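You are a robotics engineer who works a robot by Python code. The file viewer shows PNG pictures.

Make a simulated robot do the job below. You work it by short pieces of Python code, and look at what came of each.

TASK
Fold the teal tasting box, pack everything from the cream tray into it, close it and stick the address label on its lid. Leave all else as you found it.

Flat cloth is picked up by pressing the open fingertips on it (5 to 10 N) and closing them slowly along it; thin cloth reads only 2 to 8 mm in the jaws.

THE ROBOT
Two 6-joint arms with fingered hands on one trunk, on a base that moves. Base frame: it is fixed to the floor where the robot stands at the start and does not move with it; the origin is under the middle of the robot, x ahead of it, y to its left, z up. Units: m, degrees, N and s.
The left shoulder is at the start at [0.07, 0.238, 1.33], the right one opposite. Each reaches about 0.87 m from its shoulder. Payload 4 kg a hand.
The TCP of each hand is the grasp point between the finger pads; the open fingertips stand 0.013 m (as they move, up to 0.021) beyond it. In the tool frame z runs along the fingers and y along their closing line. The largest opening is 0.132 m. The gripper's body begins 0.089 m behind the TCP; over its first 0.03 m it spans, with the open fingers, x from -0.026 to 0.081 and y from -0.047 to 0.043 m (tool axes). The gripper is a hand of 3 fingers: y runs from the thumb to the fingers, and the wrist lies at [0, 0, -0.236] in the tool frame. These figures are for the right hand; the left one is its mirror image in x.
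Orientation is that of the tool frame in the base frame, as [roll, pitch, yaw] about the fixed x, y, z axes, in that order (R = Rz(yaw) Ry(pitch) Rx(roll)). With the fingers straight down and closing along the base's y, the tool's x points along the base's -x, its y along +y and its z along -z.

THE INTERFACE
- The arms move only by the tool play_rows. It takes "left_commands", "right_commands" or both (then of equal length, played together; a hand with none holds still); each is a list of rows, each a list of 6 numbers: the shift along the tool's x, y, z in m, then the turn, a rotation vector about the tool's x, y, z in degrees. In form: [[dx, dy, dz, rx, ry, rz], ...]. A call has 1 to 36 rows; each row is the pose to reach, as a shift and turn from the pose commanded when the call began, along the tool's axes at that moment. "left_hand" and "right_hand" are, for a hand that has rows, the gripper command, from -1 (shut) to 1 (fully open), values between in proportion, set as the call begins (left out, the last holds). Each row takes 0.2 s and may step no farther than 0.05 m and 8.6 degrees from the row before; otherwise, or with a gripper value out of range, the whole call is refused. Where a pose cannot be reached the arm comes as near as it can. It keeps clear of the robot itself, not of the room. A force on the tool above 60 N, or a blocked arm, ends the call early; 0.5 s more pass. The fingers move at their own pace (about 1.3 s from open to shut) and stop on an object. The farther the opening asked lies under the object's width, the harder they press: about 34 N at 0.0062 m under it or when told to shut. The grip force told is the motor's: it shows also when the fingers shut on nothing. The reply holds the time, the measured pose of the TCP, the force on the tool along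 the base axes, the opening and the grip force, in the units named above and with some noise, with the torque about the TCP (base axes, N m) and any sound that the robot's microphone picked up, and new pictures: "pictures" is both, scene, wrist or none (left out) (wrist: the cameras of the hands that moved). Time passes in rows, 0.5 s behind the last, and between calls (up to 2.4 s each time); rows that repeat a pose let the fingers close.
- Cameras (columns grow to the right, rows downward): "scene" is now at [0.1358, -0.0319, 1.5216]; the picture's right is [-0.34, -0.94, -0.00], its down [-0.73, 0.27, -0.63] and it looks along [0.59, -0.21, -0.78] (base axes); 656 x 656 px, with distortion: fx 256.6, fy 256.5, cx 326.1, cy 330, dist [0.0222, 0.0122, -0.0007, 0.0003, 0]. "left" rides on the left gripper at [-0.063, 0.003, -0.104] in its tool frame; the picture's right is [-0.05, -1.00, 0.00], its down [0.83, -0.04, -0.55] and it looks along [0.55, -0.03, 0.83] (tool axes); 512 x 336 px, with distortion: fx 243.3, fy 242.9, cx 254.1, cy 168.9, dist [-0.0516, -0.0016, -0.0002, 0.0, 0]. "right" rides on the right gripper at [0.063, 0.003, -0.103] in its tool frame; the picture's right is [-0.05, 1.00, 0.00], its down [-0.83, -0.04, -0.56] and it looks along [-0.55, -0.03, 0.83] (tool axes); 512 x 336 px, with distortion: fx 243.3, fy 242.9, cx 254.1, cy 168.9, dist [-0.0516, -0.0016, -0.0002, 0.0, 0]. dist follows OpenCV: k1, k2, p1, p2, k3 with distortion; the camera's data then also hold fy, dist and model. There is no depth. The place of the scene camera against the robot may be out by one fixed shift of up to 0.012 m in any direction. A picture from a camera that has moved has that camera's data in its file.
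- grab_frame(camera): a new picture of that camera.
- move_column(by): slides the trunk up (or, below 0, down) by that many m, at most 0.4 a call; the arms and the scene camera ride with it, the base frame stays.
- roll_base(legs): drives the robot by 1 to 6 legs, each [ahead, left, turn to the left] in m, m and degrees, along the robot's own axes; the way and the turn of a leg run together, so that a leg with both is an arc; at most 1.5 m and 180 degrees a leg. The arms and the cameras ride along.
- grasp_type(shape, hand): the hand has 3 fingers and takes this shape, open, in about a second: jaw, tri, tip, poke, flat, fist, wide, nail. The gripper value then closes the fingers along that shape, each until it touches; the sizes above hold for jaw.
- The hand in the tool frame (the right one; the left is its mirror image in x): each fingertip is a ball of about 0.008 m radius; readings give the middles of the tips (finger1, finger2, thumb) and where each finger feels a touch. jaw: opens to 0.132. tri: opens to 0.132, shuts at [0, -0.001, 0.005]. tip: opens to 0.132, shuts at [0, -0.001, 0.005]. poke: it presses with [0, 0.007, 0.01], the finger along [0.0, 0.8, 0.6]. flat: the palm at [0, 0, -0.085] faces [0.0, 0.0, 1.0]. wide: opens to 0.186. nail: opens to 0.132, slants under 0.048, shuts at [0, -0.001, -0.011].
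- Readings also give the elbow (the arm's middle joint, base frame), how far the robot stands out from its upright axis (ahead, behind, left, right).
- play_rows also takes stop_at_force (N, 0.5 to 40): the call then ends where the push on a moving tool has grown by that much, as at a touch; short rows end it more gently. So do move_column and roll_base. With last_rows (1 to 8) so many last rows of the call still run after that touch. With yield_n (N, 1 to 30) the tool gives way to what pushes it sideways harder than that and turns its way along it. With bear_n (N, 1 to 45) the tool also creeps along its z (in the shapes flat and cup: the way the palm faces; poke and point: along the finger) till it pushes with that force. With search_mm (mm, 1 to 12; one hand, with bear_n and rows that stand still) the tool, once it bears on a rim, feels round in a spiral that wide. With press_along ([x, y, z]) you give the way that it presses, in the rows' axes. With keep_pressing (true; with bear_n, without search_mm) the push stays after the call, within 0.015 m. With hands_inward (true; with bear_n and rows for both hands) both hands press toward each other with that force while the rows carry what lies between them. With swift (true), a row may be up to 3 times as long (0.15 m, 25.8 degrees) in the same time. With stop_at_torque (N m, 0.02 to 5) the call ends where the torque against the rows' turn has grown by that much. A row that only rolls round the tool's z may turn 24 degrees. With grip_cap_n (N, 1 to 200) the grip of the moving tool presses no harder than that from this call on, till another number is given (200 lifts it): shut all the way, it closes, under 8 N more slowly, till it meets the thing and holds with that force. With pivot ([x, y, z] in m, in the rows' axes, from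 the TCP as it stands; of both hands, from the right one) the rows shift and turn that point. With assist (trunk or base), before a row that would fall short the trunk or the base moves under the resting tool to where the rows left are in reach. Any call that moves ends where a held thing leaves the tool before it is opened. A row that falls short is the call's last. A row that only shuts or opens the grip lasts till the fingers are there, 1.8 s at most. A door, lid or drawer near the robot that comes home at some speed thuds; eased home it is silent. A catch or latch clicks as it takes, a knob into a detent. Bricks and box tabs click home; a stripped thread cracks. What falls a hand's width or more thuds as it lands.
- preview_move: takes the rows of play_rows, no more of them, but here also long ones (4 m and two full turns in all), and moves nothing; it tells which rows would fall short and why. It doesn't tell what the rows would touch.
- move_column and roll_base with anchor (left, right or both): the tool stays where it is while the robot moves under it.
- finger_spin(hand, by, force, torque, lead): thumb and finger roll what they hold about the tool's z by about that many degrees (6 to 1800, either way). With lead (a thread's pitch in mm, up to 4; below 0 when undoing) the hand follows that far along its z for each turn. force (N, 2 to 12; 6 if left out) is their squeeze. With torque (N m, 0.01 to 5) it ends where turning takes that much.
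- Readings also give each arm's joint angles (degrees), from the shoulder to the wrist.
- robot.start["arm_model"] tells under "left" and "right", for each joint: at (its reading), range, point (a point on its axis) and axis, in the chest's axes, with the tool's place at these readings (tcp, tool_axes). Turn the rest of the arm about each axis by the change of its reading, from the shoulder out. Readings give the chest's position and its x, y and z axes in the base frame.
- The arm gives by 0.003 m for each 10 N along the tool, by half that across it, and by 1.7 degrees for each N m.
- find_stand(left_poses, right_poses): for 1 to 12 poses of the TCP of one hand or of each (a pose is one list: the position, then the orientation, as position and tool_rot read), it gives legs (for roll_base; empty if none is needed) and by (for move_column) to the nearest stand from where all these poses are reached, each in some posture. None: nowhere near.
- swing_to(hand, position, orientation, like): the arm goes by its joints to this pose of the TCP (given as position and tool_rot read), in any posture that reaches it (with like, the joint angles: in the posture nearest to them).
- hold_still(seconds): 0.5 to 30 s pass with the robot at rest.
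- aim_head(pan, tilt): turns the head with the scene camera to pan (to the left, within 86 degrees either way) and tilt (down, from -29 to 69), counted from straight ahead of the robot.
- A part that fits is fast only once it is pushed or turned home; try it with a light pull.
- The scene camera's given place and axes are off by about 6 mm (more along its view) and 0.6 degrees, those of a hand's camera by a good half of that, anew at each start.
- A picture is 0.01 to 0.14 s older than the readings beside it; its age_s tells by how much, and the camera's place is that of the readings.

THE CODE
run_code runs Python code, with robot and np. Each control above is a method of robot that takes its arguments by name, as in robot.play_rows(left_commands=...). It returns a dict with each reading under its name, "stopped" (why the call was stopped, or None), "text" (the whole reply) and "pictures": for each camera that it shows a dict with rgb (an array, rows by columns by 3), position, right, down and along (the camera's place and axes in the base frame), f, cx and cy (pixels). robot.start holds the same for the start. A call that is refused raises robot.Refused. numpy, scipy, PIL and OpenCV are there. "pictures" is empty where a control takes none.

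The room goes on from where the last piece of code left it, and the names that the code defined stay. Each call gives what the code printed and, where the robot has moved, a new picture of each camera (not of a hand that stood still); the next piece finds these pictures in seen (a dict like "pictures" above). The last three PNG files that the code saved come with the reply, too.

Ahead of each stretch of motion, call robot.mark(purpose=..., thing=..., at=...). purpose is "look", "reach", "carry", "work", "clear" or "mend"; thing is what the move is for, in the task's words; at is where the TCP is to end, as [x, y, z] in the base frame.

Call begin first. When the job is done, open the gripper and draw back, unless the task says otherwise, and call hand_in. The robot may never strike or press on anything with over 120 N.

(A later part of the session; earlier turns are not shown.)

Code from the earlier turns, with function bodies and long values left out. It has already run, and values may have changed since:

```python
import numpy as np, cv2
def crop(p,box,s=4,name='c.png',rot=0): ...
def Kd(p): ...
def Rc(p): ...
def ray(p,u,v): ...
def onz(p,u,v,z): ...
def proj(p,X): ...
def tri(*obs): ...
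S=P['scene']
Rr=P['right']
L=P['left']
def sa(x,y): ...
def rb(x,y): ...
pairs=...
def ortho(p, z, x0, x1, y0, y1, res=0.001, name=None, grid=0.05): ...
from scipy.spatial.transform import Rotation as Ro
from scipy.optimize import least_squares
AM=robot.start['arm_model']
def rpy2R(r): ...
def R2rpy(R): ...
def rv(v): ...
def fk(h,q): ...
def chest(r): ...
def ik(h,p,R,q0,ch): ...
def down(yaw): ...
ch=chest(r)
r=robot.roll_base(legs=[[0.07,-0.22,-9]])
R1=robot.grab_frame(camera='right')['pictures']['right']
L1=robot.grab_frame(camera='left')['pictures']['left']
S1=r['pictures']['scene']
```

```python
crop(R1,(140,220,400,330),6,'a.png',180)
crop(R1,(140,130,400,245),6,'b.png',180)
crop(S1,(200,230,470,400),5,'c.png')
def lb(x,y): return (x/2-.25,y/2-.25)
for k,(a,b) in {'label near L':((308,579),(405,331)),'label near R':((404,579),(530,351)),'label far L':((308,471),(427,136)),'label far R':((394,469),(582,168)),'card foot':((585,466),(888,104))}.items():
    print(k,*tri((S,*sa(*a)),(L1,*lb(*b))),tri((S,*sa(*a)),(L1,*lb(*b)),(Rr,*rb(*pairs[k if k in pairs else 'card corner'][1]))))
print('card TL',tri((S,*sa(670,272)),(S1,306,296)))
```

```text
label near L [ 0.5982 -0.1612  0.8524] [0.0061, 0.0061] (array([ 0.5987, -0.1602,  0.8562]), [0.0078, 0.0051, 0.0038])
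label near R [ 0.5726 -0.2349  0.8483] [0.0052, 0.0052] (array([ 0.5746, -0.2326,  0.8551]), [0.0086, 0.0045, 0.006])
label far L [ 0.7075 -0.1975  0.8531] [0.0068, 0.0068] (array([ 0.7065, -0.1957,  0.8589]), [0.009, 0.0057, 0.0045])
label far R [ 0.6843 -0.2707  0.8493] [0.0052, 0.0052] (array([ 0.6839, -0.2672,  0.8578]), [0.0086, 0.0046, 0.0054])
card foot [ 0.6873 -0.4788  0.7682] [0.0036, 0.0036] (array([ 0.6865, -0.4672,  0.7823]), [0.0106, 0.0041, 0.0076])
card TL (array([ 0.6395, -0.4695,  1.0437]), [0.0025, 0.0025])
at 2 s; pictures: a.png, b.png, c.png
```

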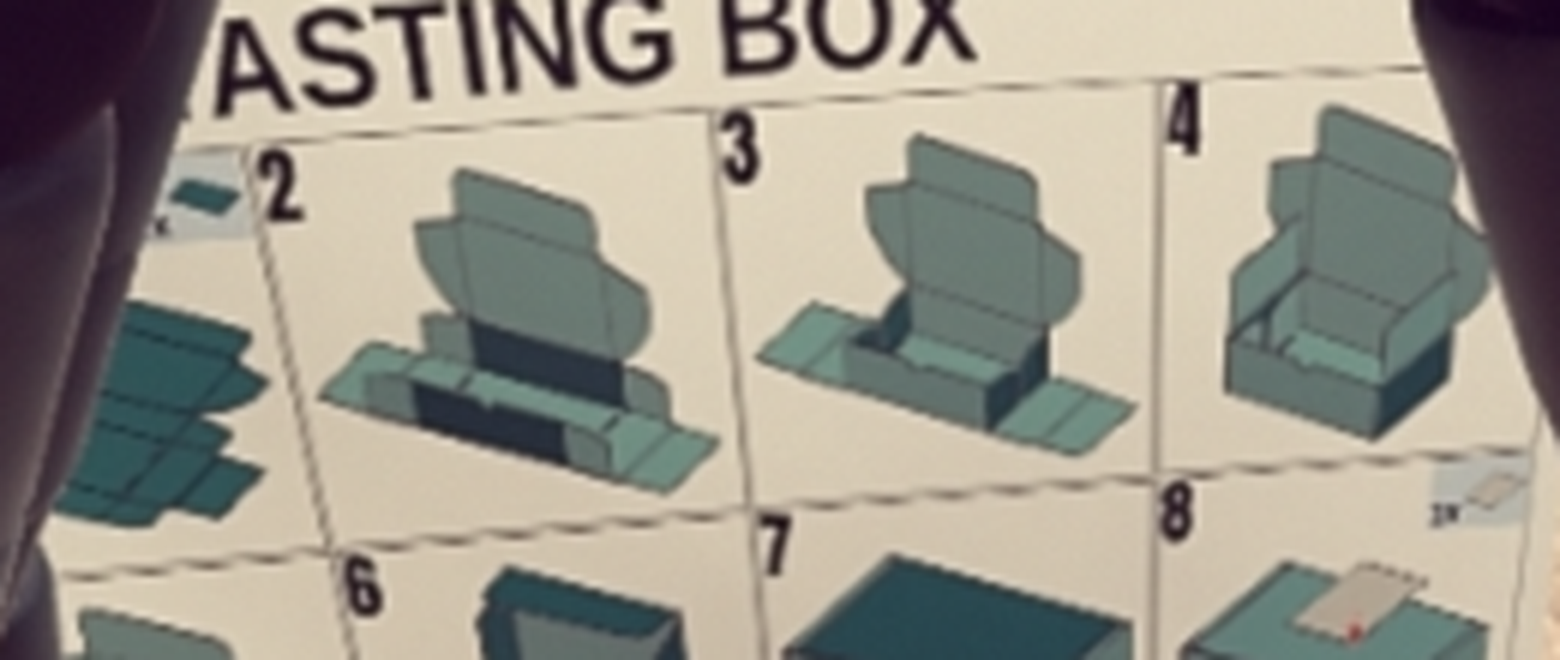

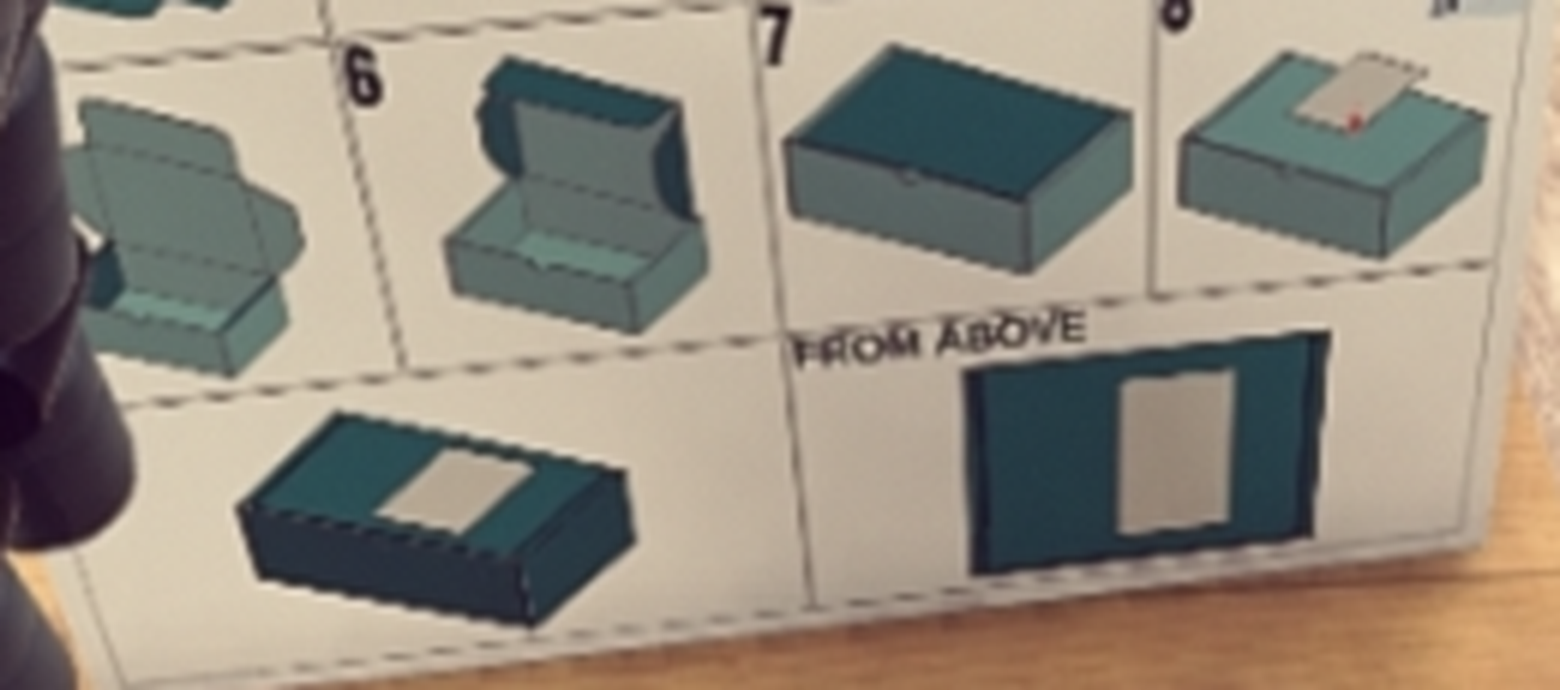

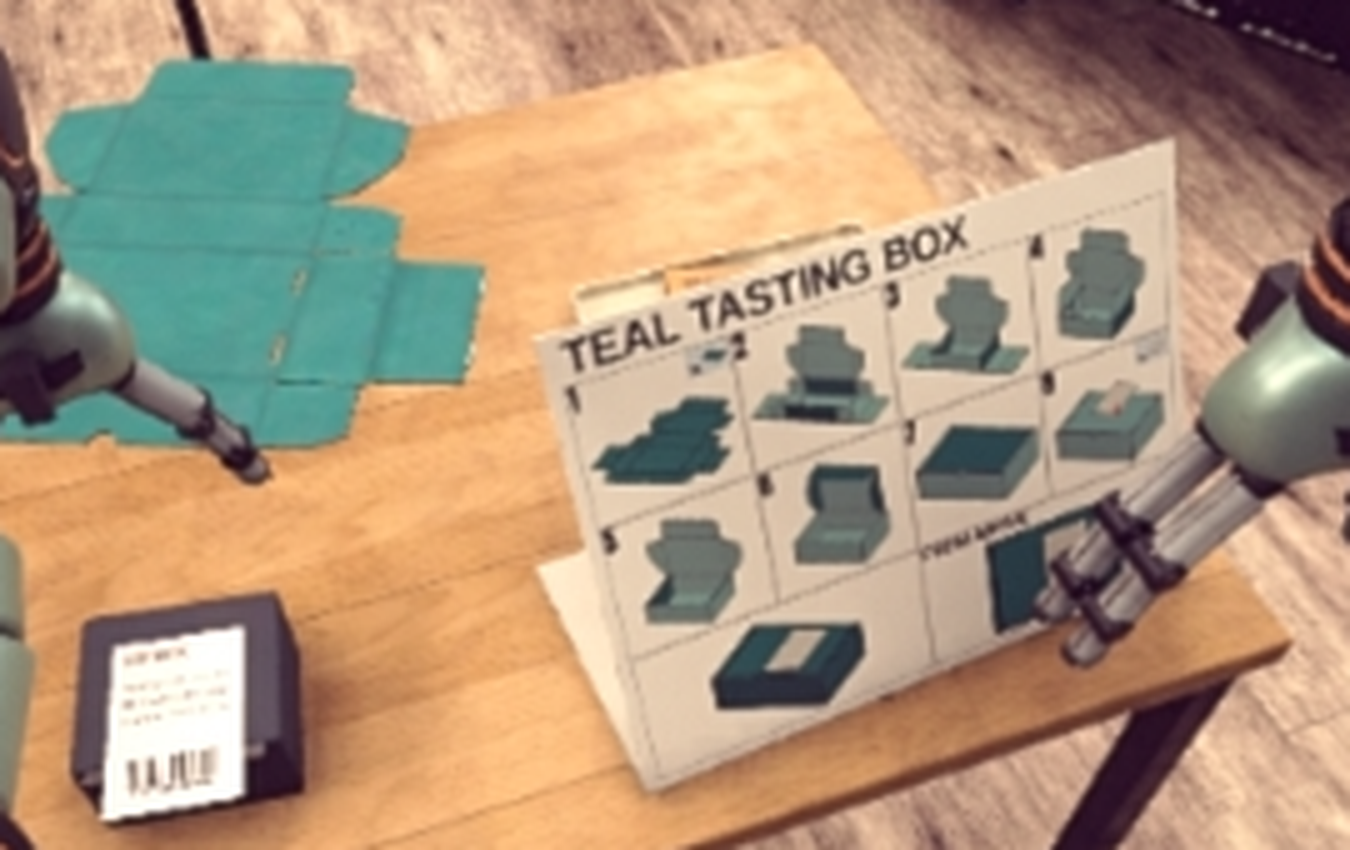

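```python
robot.mark(purpose="reach",thing="teal tasting box",at=[1.1,-0.34,1.14])
r=robot.move_column(by=0.14)
r=robot.roll_base(legs=[[0.43,-0.045,0]])
print(r['text'])
R2=robot.grab_frame(camera='right')['pictures']['right']
L2=robot.grab_frame(camera='left')['pictures']['left']
S2=r['pictures']['scene']
crop(R2,(0,0,512,336),2.5,'a.png',180)
crop(L2,(0,0,512,336),2.5,'b.png')
```

```text
time: 8.2
left_position: [1.1119, -0.3411, 1.1376]
left_tool_rot: [-180.0, -0.2, 171.0]
left_force: [0.4, 0.4, 0.9]
left_ft_torque: [0.0, 0.01, 0.0]
left_width: 0.1318
left_finger_force: 0.1
left_shape: jaw
left_fingertips: [[-0.0118, 0.0743, 0.0053], [0.0115, 0.0743, 0.0049], [-0.0006, -0.0746, 0.0034]]
left_joint angles: [50.9, -16.2, 0.0, 57.7, -10.8, -109.4, 99.1]
left_elbow: [0.816, -0.2394, 1.2972]
right_position: [0.7697, -0.7597, 1.2122]
right_tool_rot: [180.0, -0.2, 170.9]
right_force: [-0.1, 0.8, -0.4]
right_ft_torque: [0.03, -0.01, 0.0]
right_width: 0.1317
right_finger_force: 0.1
right_shape: jaw
right_fingertips: [[0.0117, 0.0744, 0.0049], [-0.0114, 0.0739, 0.0056], [0.0006, -0.0746, 0.0034]]
right_joint angles: [-0.4, 82.9, 0.0, 131.2, 84.4, -94.4, -49.0]
right_elbow: [0.4831, -0.8977, 1.428]
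trunk travel left (down, up): [-0.915, 0.025]
robot x, y, heading: [0.47, -0.3317, -8.9]
stands out: [0.722, 0.271, 0.303, 0.631]
chest position: [0.4763, -0.3372, 1.468]
chest axes: [[0.9877, -0.1565, -0.0036], [0.1565, 0.9877, 0.0016], [0.0033, -0.0021, 1.0]]
head pan, tilt: [-20.0, 51.1]
at 8 s; pictures: scene, right, left, a.png, b.png
```

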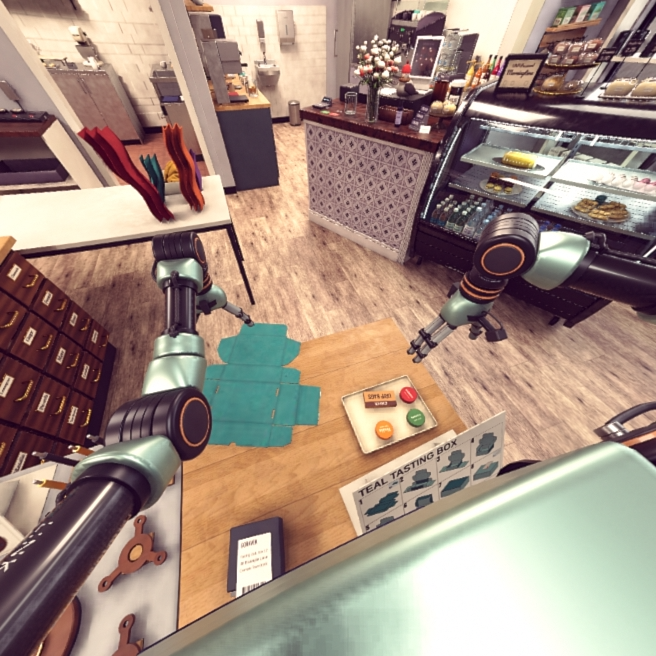

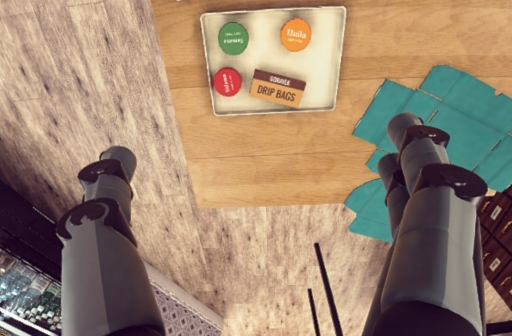

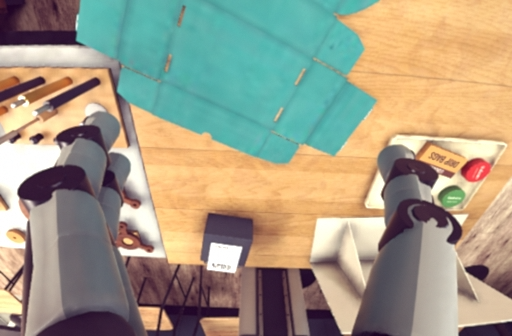

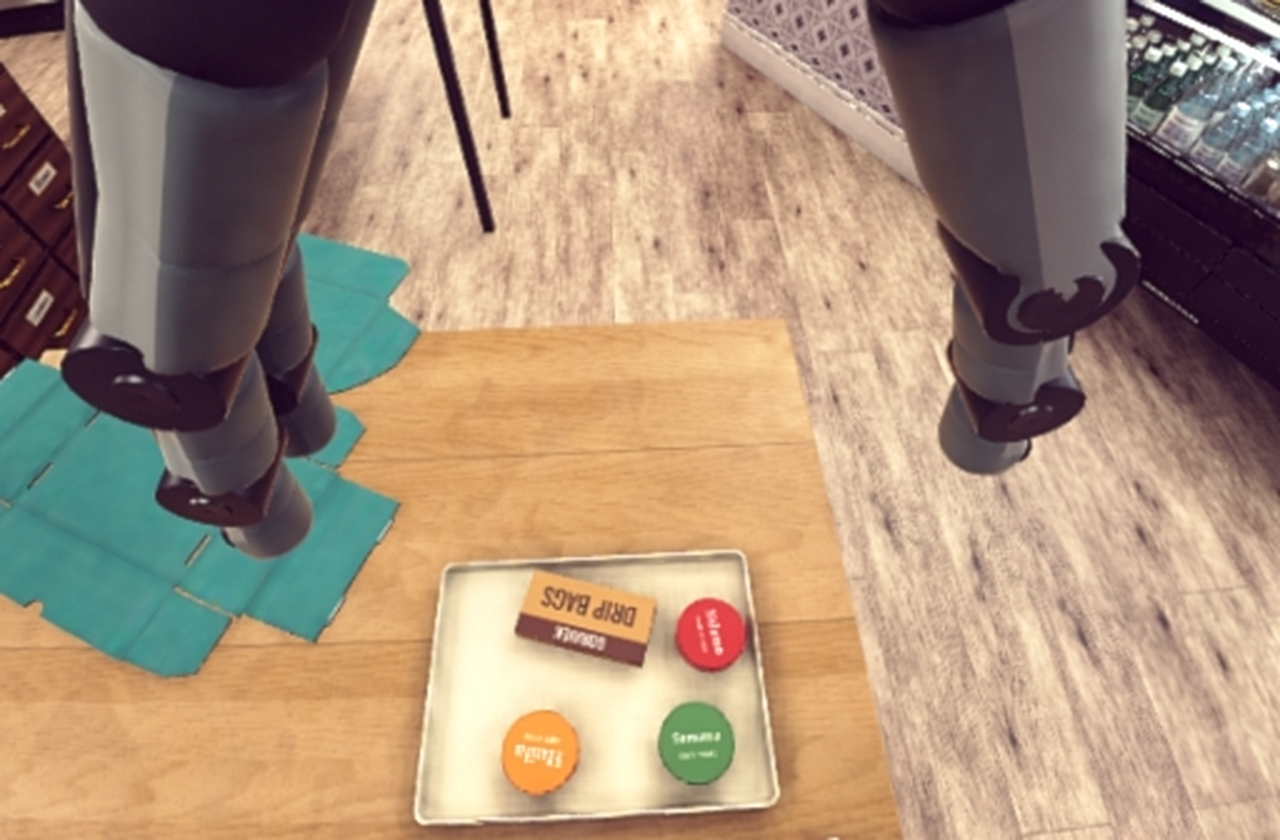

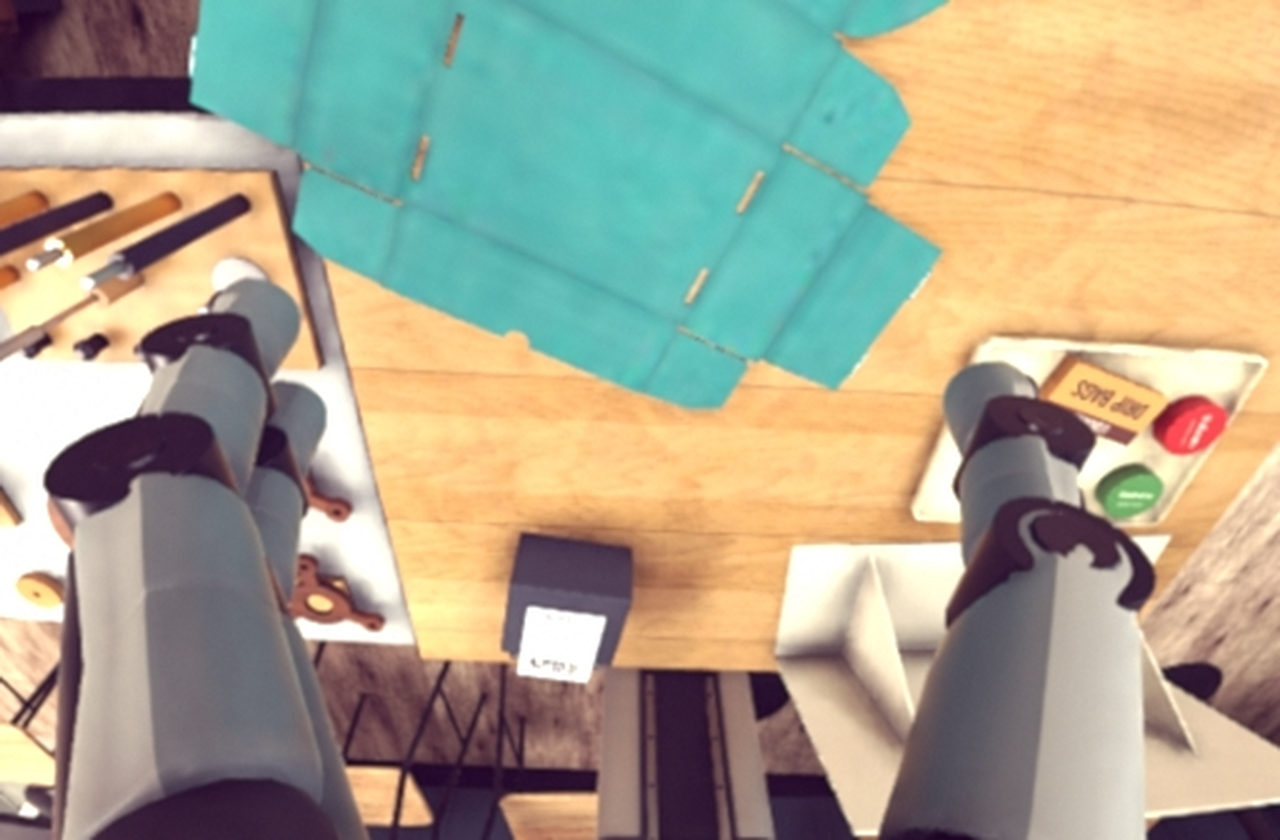

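```python
def r2(x,y): return (512-x/2.5-.5,336-y/2.5-.5)
def l2(x,y): return (x/2.5-.5,y/2.5-.5)
for k,(a,b) in {'inner R near':((316,642),(837,389)),'inner R far':((399,504),(942,251)),'slot':((189,566),(690,302)),'cut':((174,588),(679,327)),'notch':((36,601),(516,331)),'Lslot':((30,487),(416,180)),'tray FR':((742,552),(1266,358)),'tray NL':((418,821),(915,517)),'red':((711,633),(1196,424)),'green':((696,742),(1136,494))}.items():
    print(k,*tri((R2,*r2(*a)),(L2,*l2(*b))))
W0=np.array([0.47,-0.332,0]);WR=rv([0,0,-9])
def w2b(p): return np.array(p,float)@WR.T+W0
def b2w(p): return (np.array(p,float)-W0)@WR
def camW(p):
    q=dict(p);q['position']=b2w(p['position'])
    for k in('right','down','along'): q[k]=np.array(p[k])@WR
    return q
a=ortho(camW(L2),0.80,0.25,0.8,-0.35,0.45,0.0007,'a.png')
b=ortho(camW(R2),0.80,0.25,0.95,-0.55,0.4,0.0008,'b.png')
b=ortho(camW(S2),0.80,0.0,0.95,-0.6,0.5,0.001,'c.png',0.1)
```

```text
inner R near [ 0.8843 -0.4929  0.7805] [0.0016, 0.0016]
inner R far [ 1.0033 -0.5649  0.782 ] [0.0017, 0.0017]
slot [ 0.9788 -0.3676  0.7804] [0.0021, 0.0021]
cut [ 0.9585 -0.3575  0.7816] [0.0017, 0.0017]
notch [ 0.9693 -0.2232  0.782 ] [0.0013, 0.0013]
Lslot [ 1.0974 -0.178   0.785 ] [0.0, 0.0]
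tray FR [ 0.8854 -0.8737  0.7907] [0.0022, 0.0022]
tray NL [ 0.7324 -0.5806  0.7924] [0.0013, 0.0013]
red [ 0.8218 -0.8275  0.7958] [0.0036, 0.0036]
green [ 0.7442 -0.7941  0.8005] [0.0036, 0.0036]
at 8 s; pictures: a.png, b.png, c.png
```

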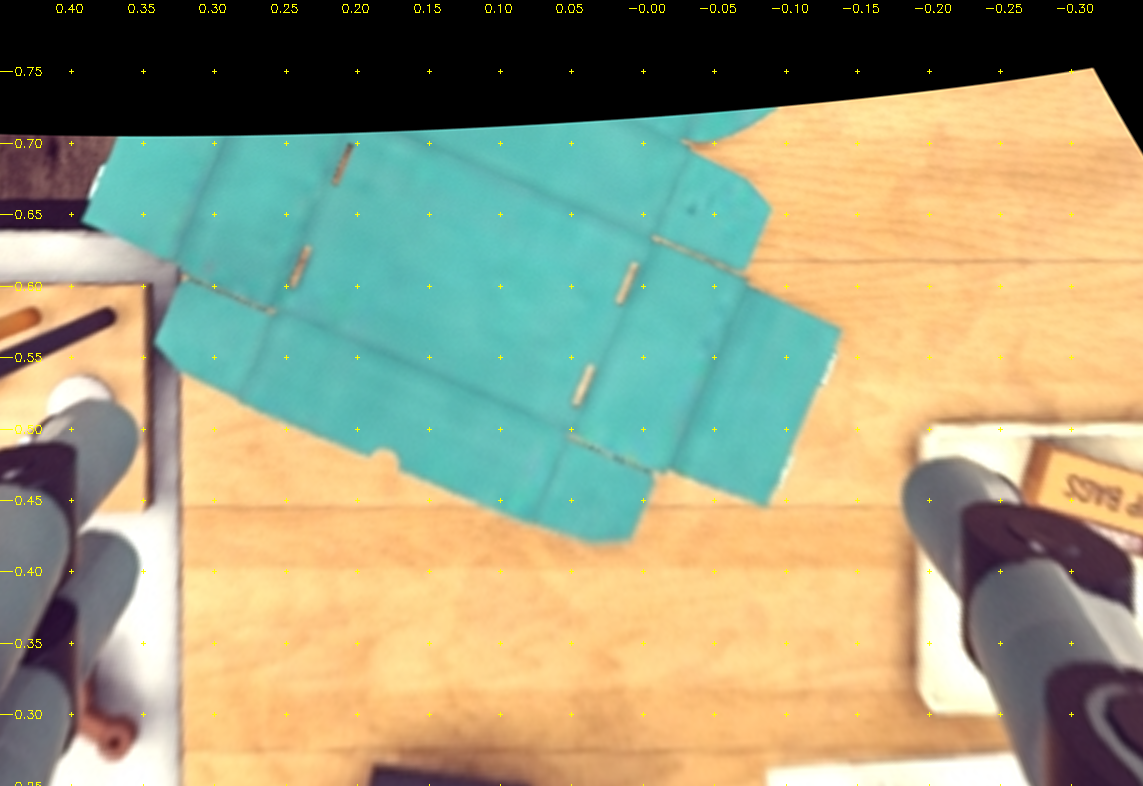

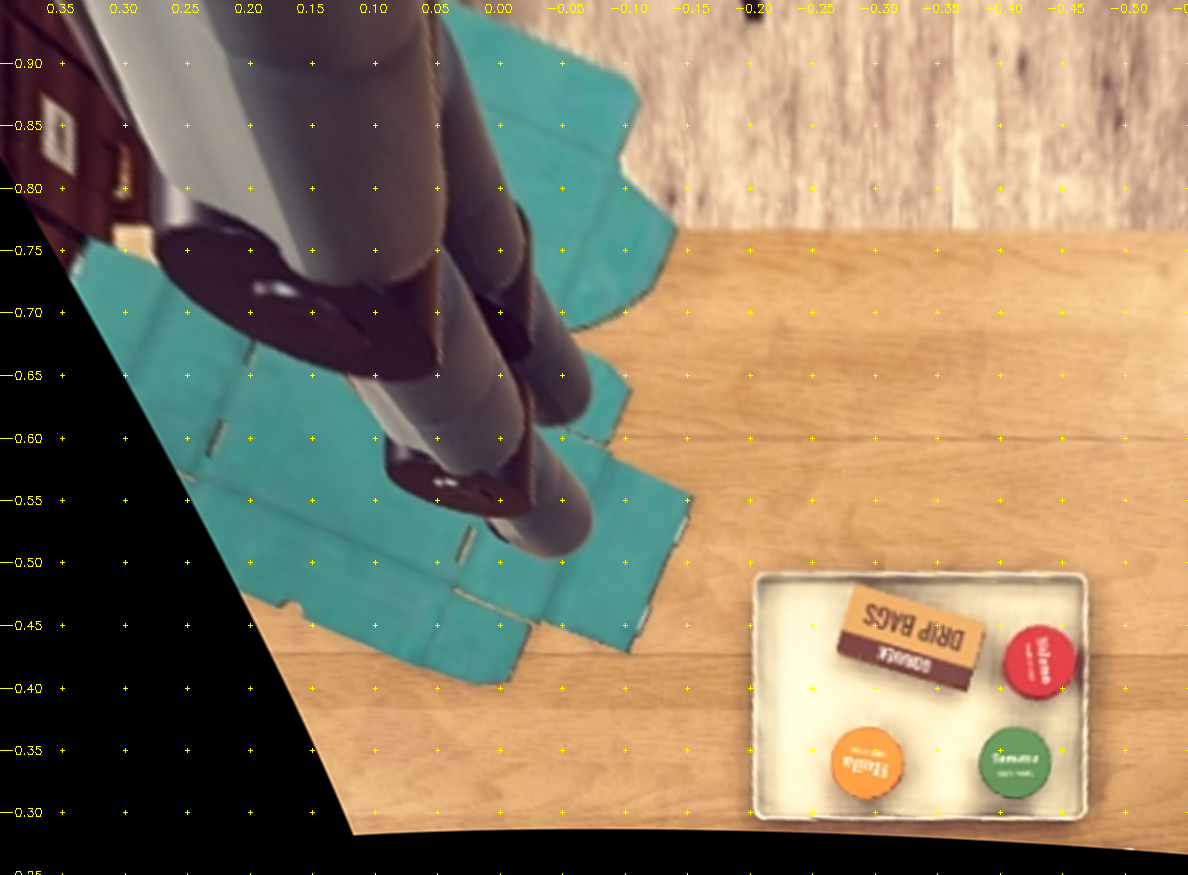

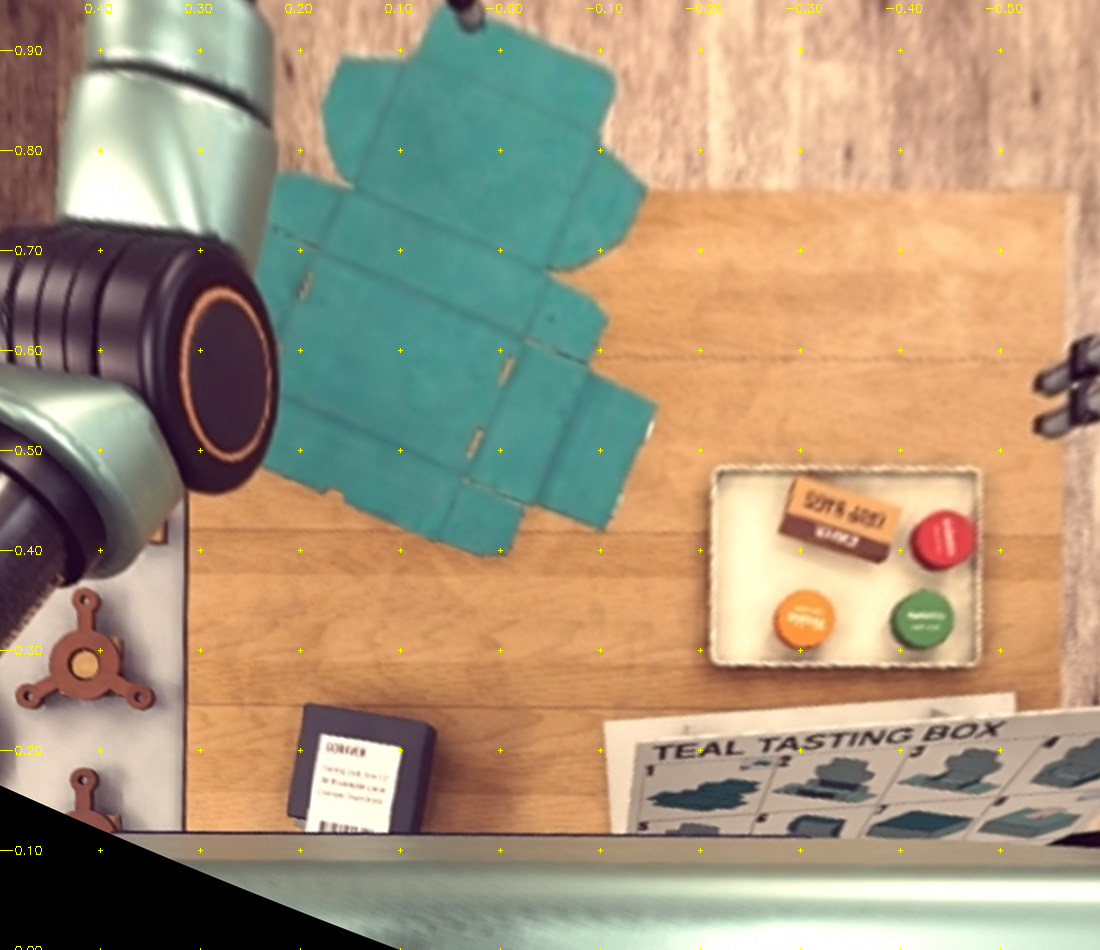

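```python
def camF(p,o,Rm):
    q=dict(p);q['position']=(np.array(p['position'])-o)@Rm
    for k in('right','down','along'): q[k]=np.array(p[k])@Rm
    return q
zt=0.781
pp=[b2w(onz(L2,*l2(*a),zt)) for a in [(416,180),(461,14),(690,302),(761,171)]]
print(np.array(pp)); 
c0=np.mean(pp,0); d=(pp[0]+pp[1]-pp[2]-pp[3]); yaw0=np.degrees(np.arctan2(d[1],d[0]))-90; print(c0,yaw0)
o=w2b([c0[0],c0[1],0]);Rm=WR@rv([0,0,yaw0])
a=ortho(camF(L2,o,Rm),zt,-0.2,0.2,-0.32,0.32,0.0005,'a.png',0.02)
a=ortho(camF(R2,o,Rm),zt,-0.2,0.42,-0.32,0.32,0.0006,'b.png',0.04)
a=ortho(camF(S2,o,Rm),zt,-0.2,0.42,-0.32,0.32,0.0006,'c.png',0.04)
```

```text
[[0.5947 0.2516 0.781 ]
 [0.7    0.2091 0.781 ]
 [0.51   0.0432 0.781 ]
 [0.6134 0.0022 0.781 ]]
[0.6045 0.1265 0.781 ] -22.41328640541485
at 8 s; pictures: a.png, b.png, c.png
```

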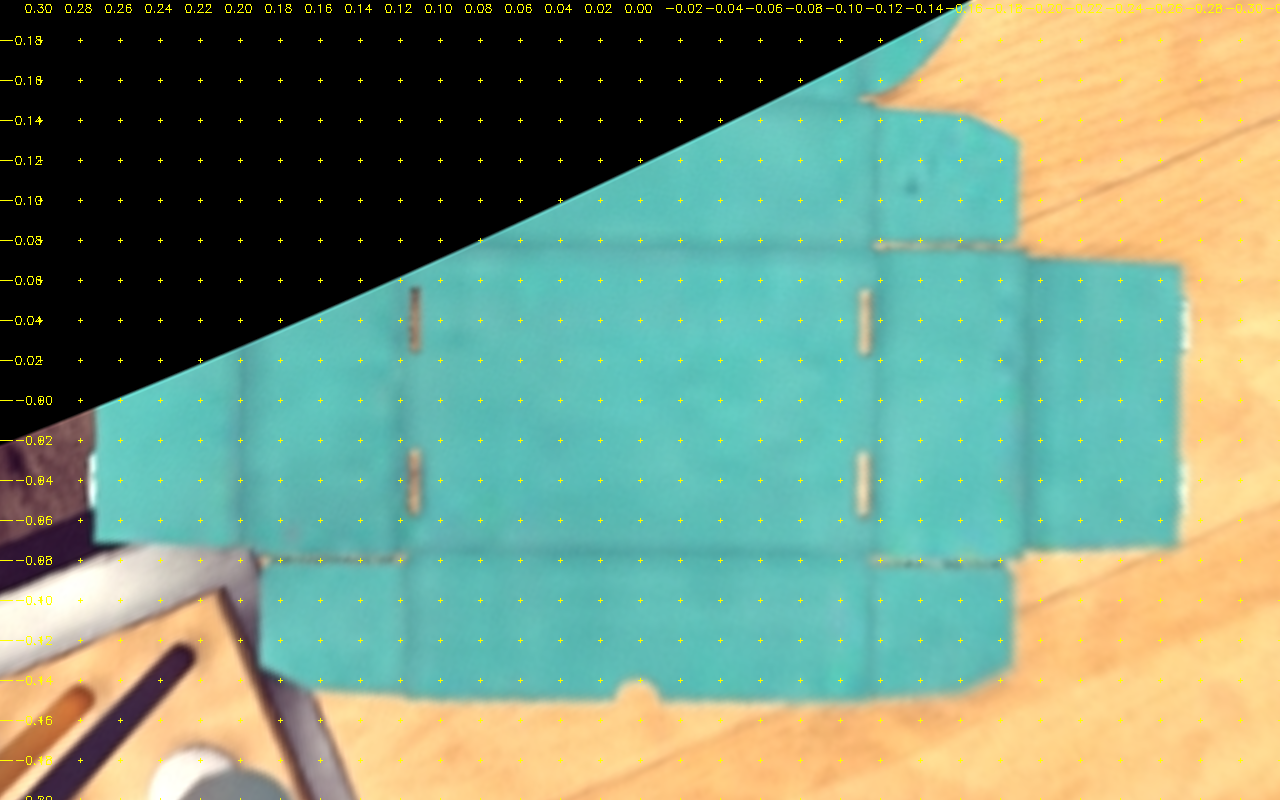

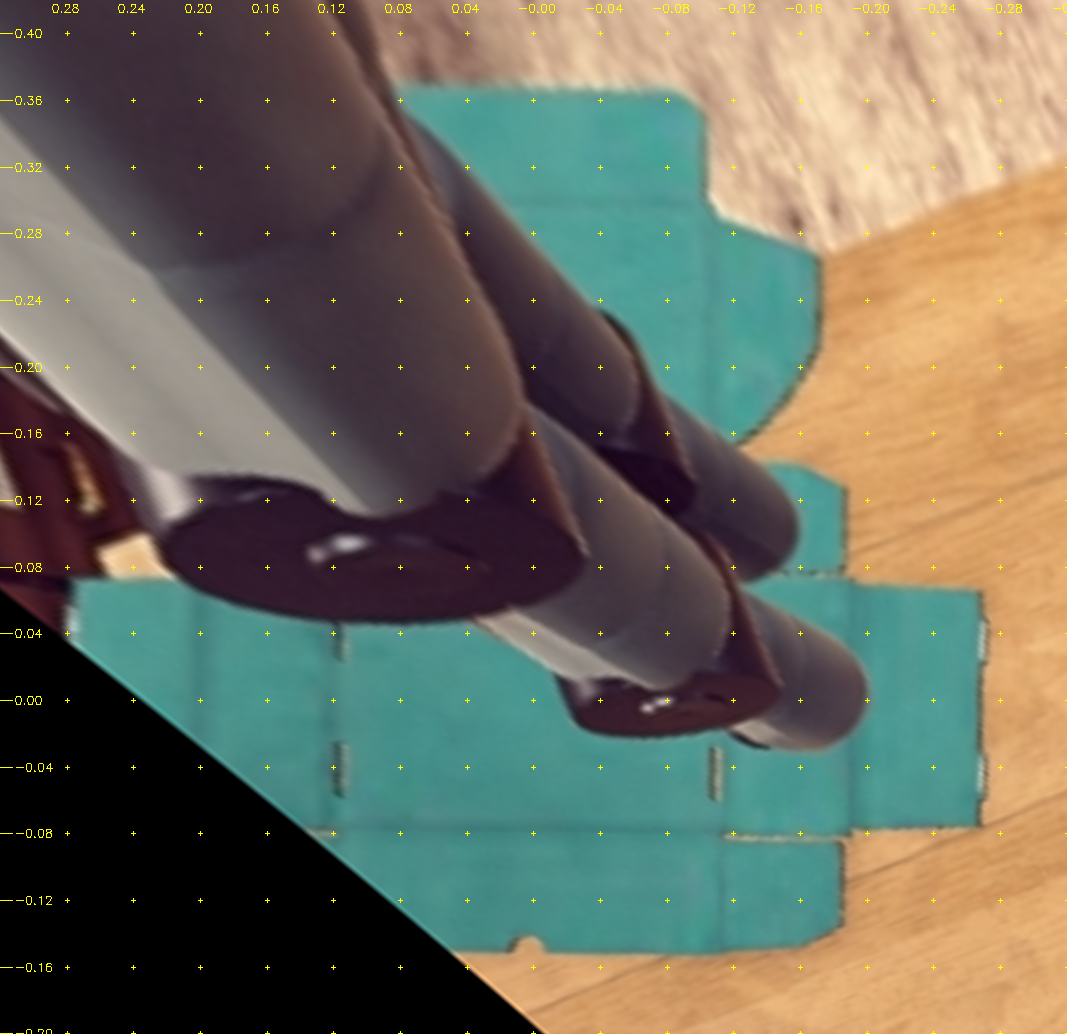

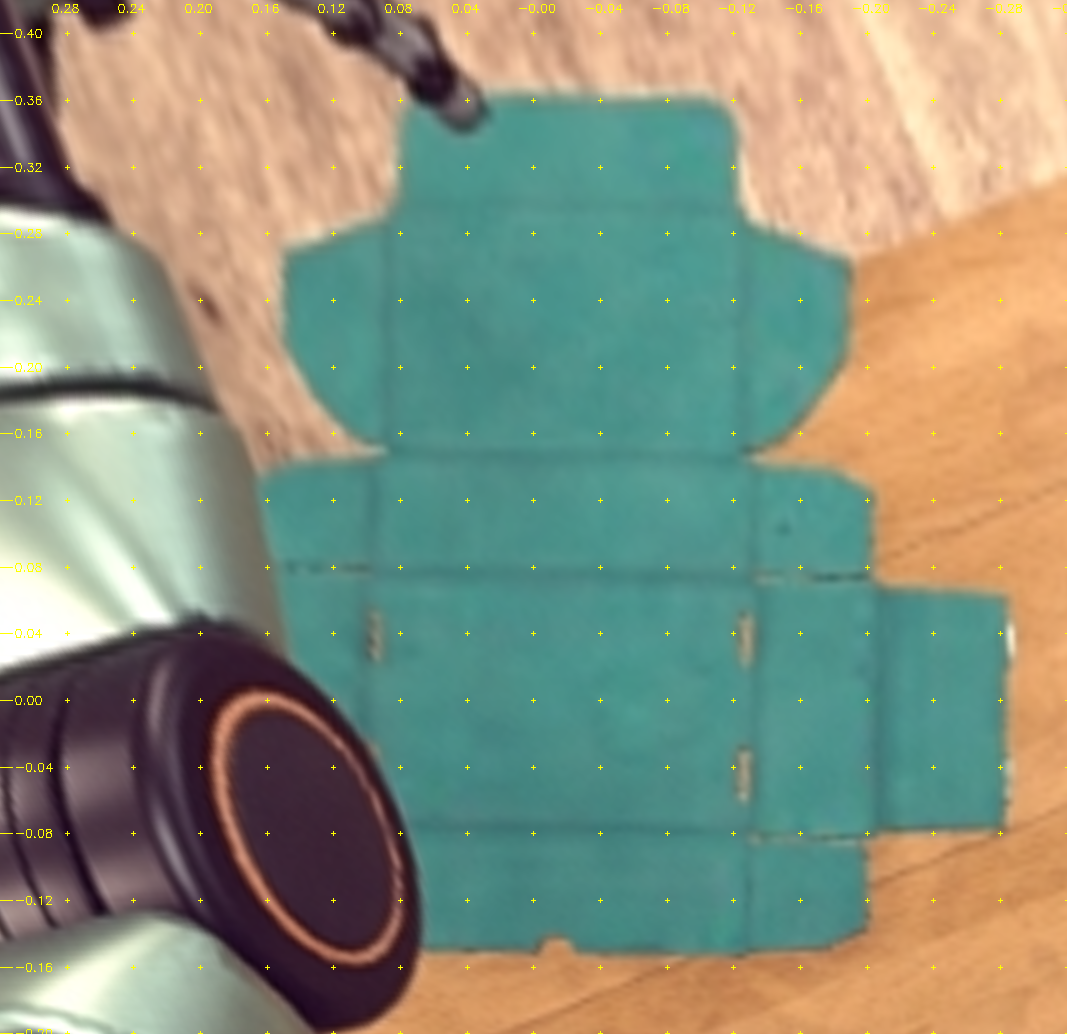

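```python
crop(L2,(0,30,200,280),5,'a.png')
crop(S,(190,220,300,330),10,'b.png')
crop(S1,(50,260,200,380),8,'c.png')
print('card TL',*[b2w(x) if i==0 else x for i,x in enumerate(tri((S,*sa(670,272)),(S1,306,296),(S2,351,484)))])
print('card TR',*[b2w(x) if i==0 else x for i,x in enumerate(tri((S1,434.5,257.5),(S2,507,411)))])
print('table near-left',b2w(onz(L2,*l2(419,658),0.779)),b2w(onz(L2,*l2(780,672),0.779)),b2w(onz(L2,*l2(330,265),0.779)))
```

```text
card TL [ 0.2016 -0.1139  1.0328] [0.0043, 0.0025, 0.0019]
card TR [ 0.2157 -0.5271  1.0451] [0.0003, 0.0003]
table near-left [0.0154 0.3358 0.779 ] [ 0.0134 -0.1245  0.779 ] [0.5265 0.3304 0.779 ]
at 8 s; pictures: a.png, b.png, c.png
```

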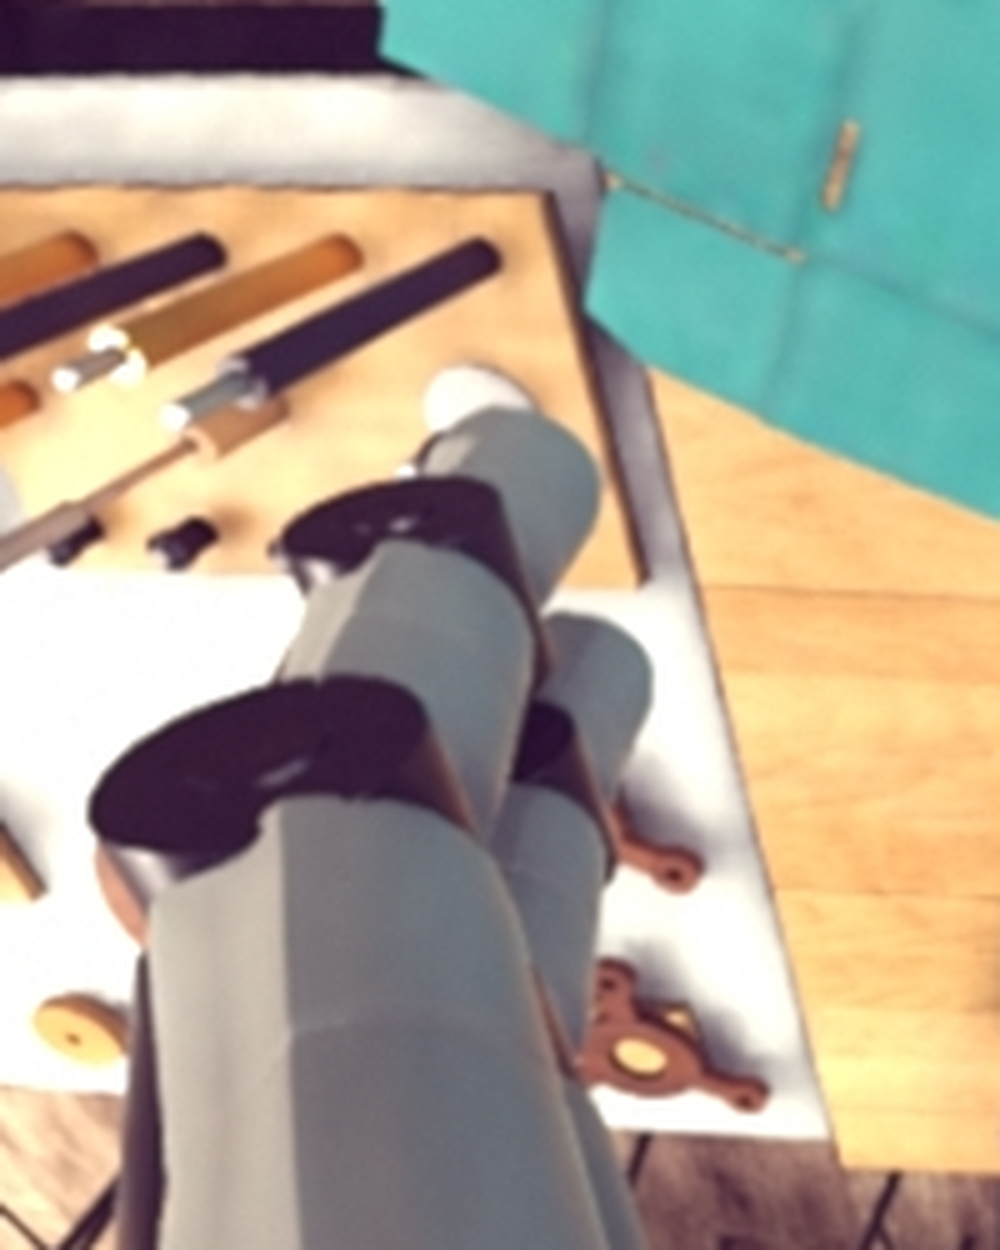

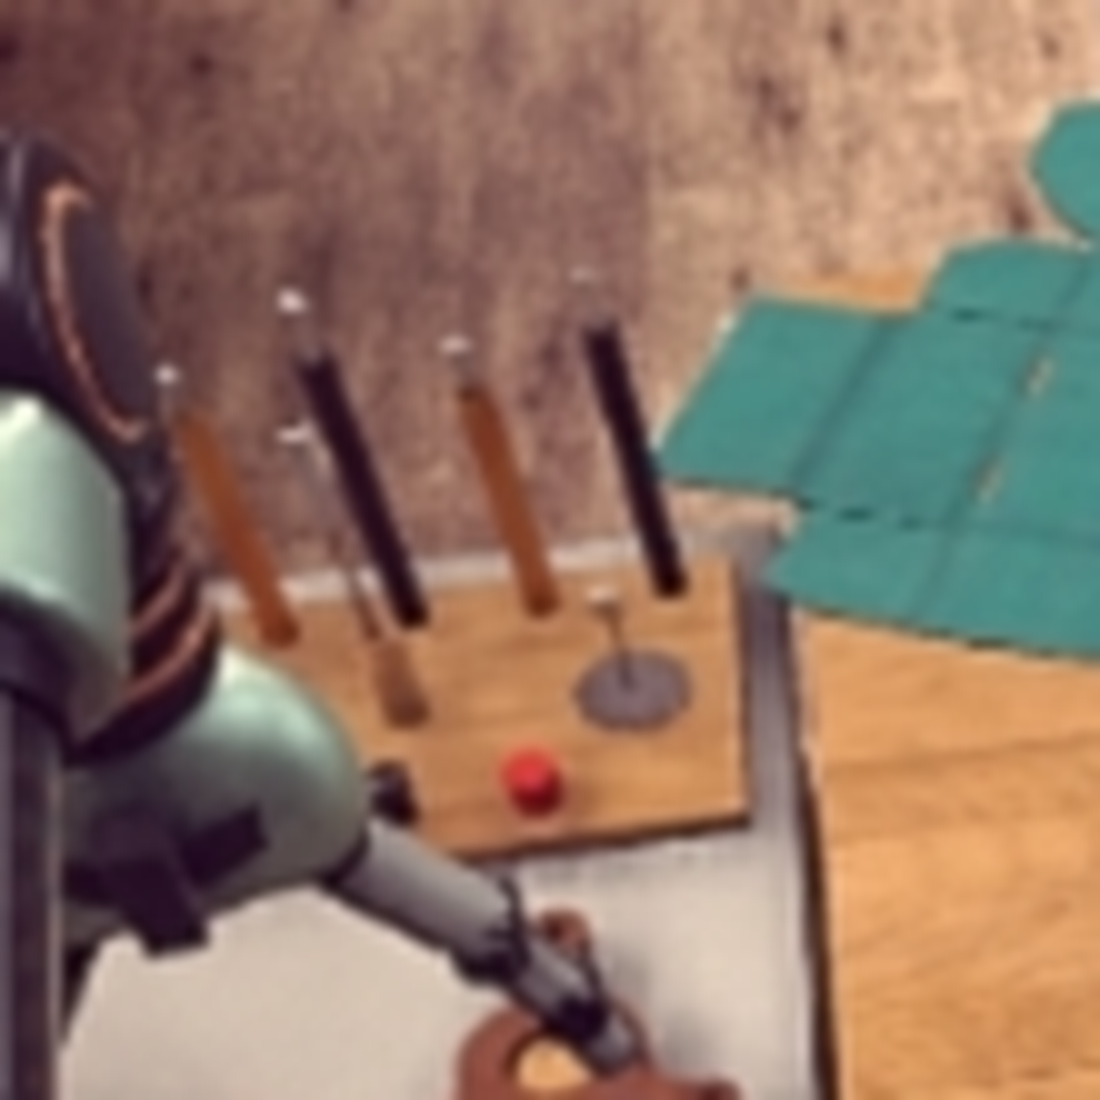

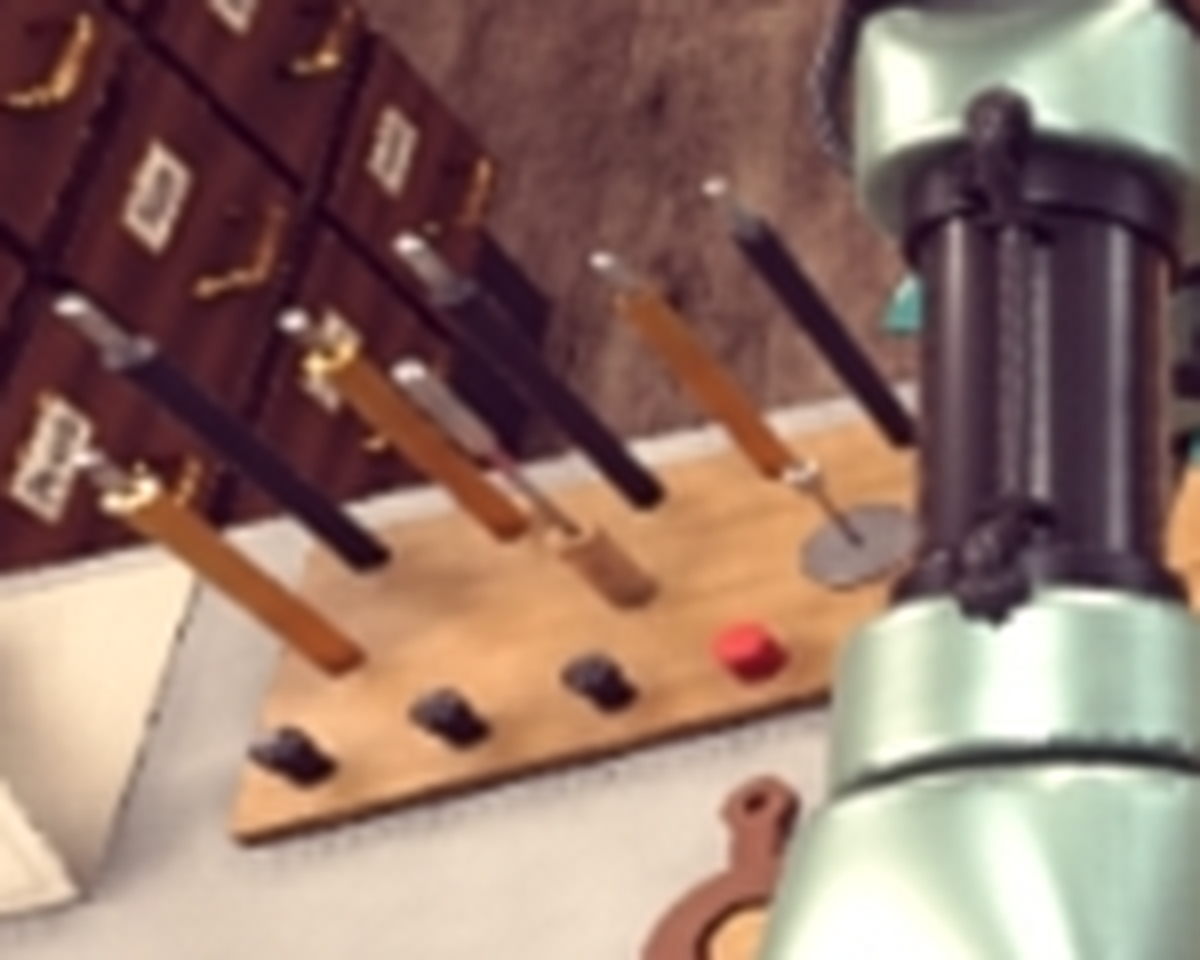

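```python
def A(x,y): return (x/5-.5,30+y/5-.5)
def B(x,y): return (190+x/10-.5,220+y/10-.5)
def C_(x,y): return (50+x/8-.5,260+y/8-.5)
def triw(*o):
    X,e=tri(*o); return b2w(X),e
print('board far R',triw((L2,*A(541,193)),(S,*B(731,558))))
print('board near R',triw((L2,*A(640,587)),(S,*B(748,818))))
print('rod base',triw((L2,*A(485,256)),(S,*B(672,588)),(S1,*C_(905,437))))
print('rod top',triw((L2,*A(174,417)),(S,*B(583,275)),(S1,*C_(714,186))))
print('table far R',triw((L2,*A(597,152)),(S,*B(775,528))))
print('star hole',triw((L2,*A(748,1095)),(L,298,93),(S2,*[159,560] )), triw((L2,*A(748,1095)),(L,298,93)),triw((L2,*A(640,1055)),(L,261,56)))
print('star2 hole',triw((L2,*A(678,875)),(S2,161,555)))
print('nb near corner',triw((L2,*A(828,1140)),(L,306,134)),'own corner',triw((L2,*A(840,1165)),(L,316,143)))
```

```text
board far R (array([0.5926, 0.3581, 0.7658]), [0.0086, 0.0086])
board near R (array([0.423 , 0.3586, 0.7648]), [0.0088, 0.0088])
rod base (array([0.5698, 0.3824, 0.7692]), [0.0103, 0.0062, 0.0041])
rod top (array([0.5683, 0.3824, 0.9305]), [0.0107, 0.0059, 0.0048])
table far R (array([0.6082, 0.3354, 0.7658]), [0.0064, 0.0064])
star hole (array([0.1679, 0.3606, 0.8491]), [0.0208, 0.0832, 0.0779]) (array([0.0756, 0.3821, 0.7744]), [0.0009, 0.0009]) (array([0.1099, 0.4404, 0.7752]), [0.0001, 0.0001])
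star2 hole (array([0.2611, 0.3748, 0.7778]), [0.0063, 0.0063])
nb near corner (array([0.0139, 0.3474, 0.76  ]), [0.001, 0.001]) own corner (array([0.011 , 0.3345, 0.7772]), [0.0022, 0.0022])
at 8 s; pictures: none, as the robot has not moved
```

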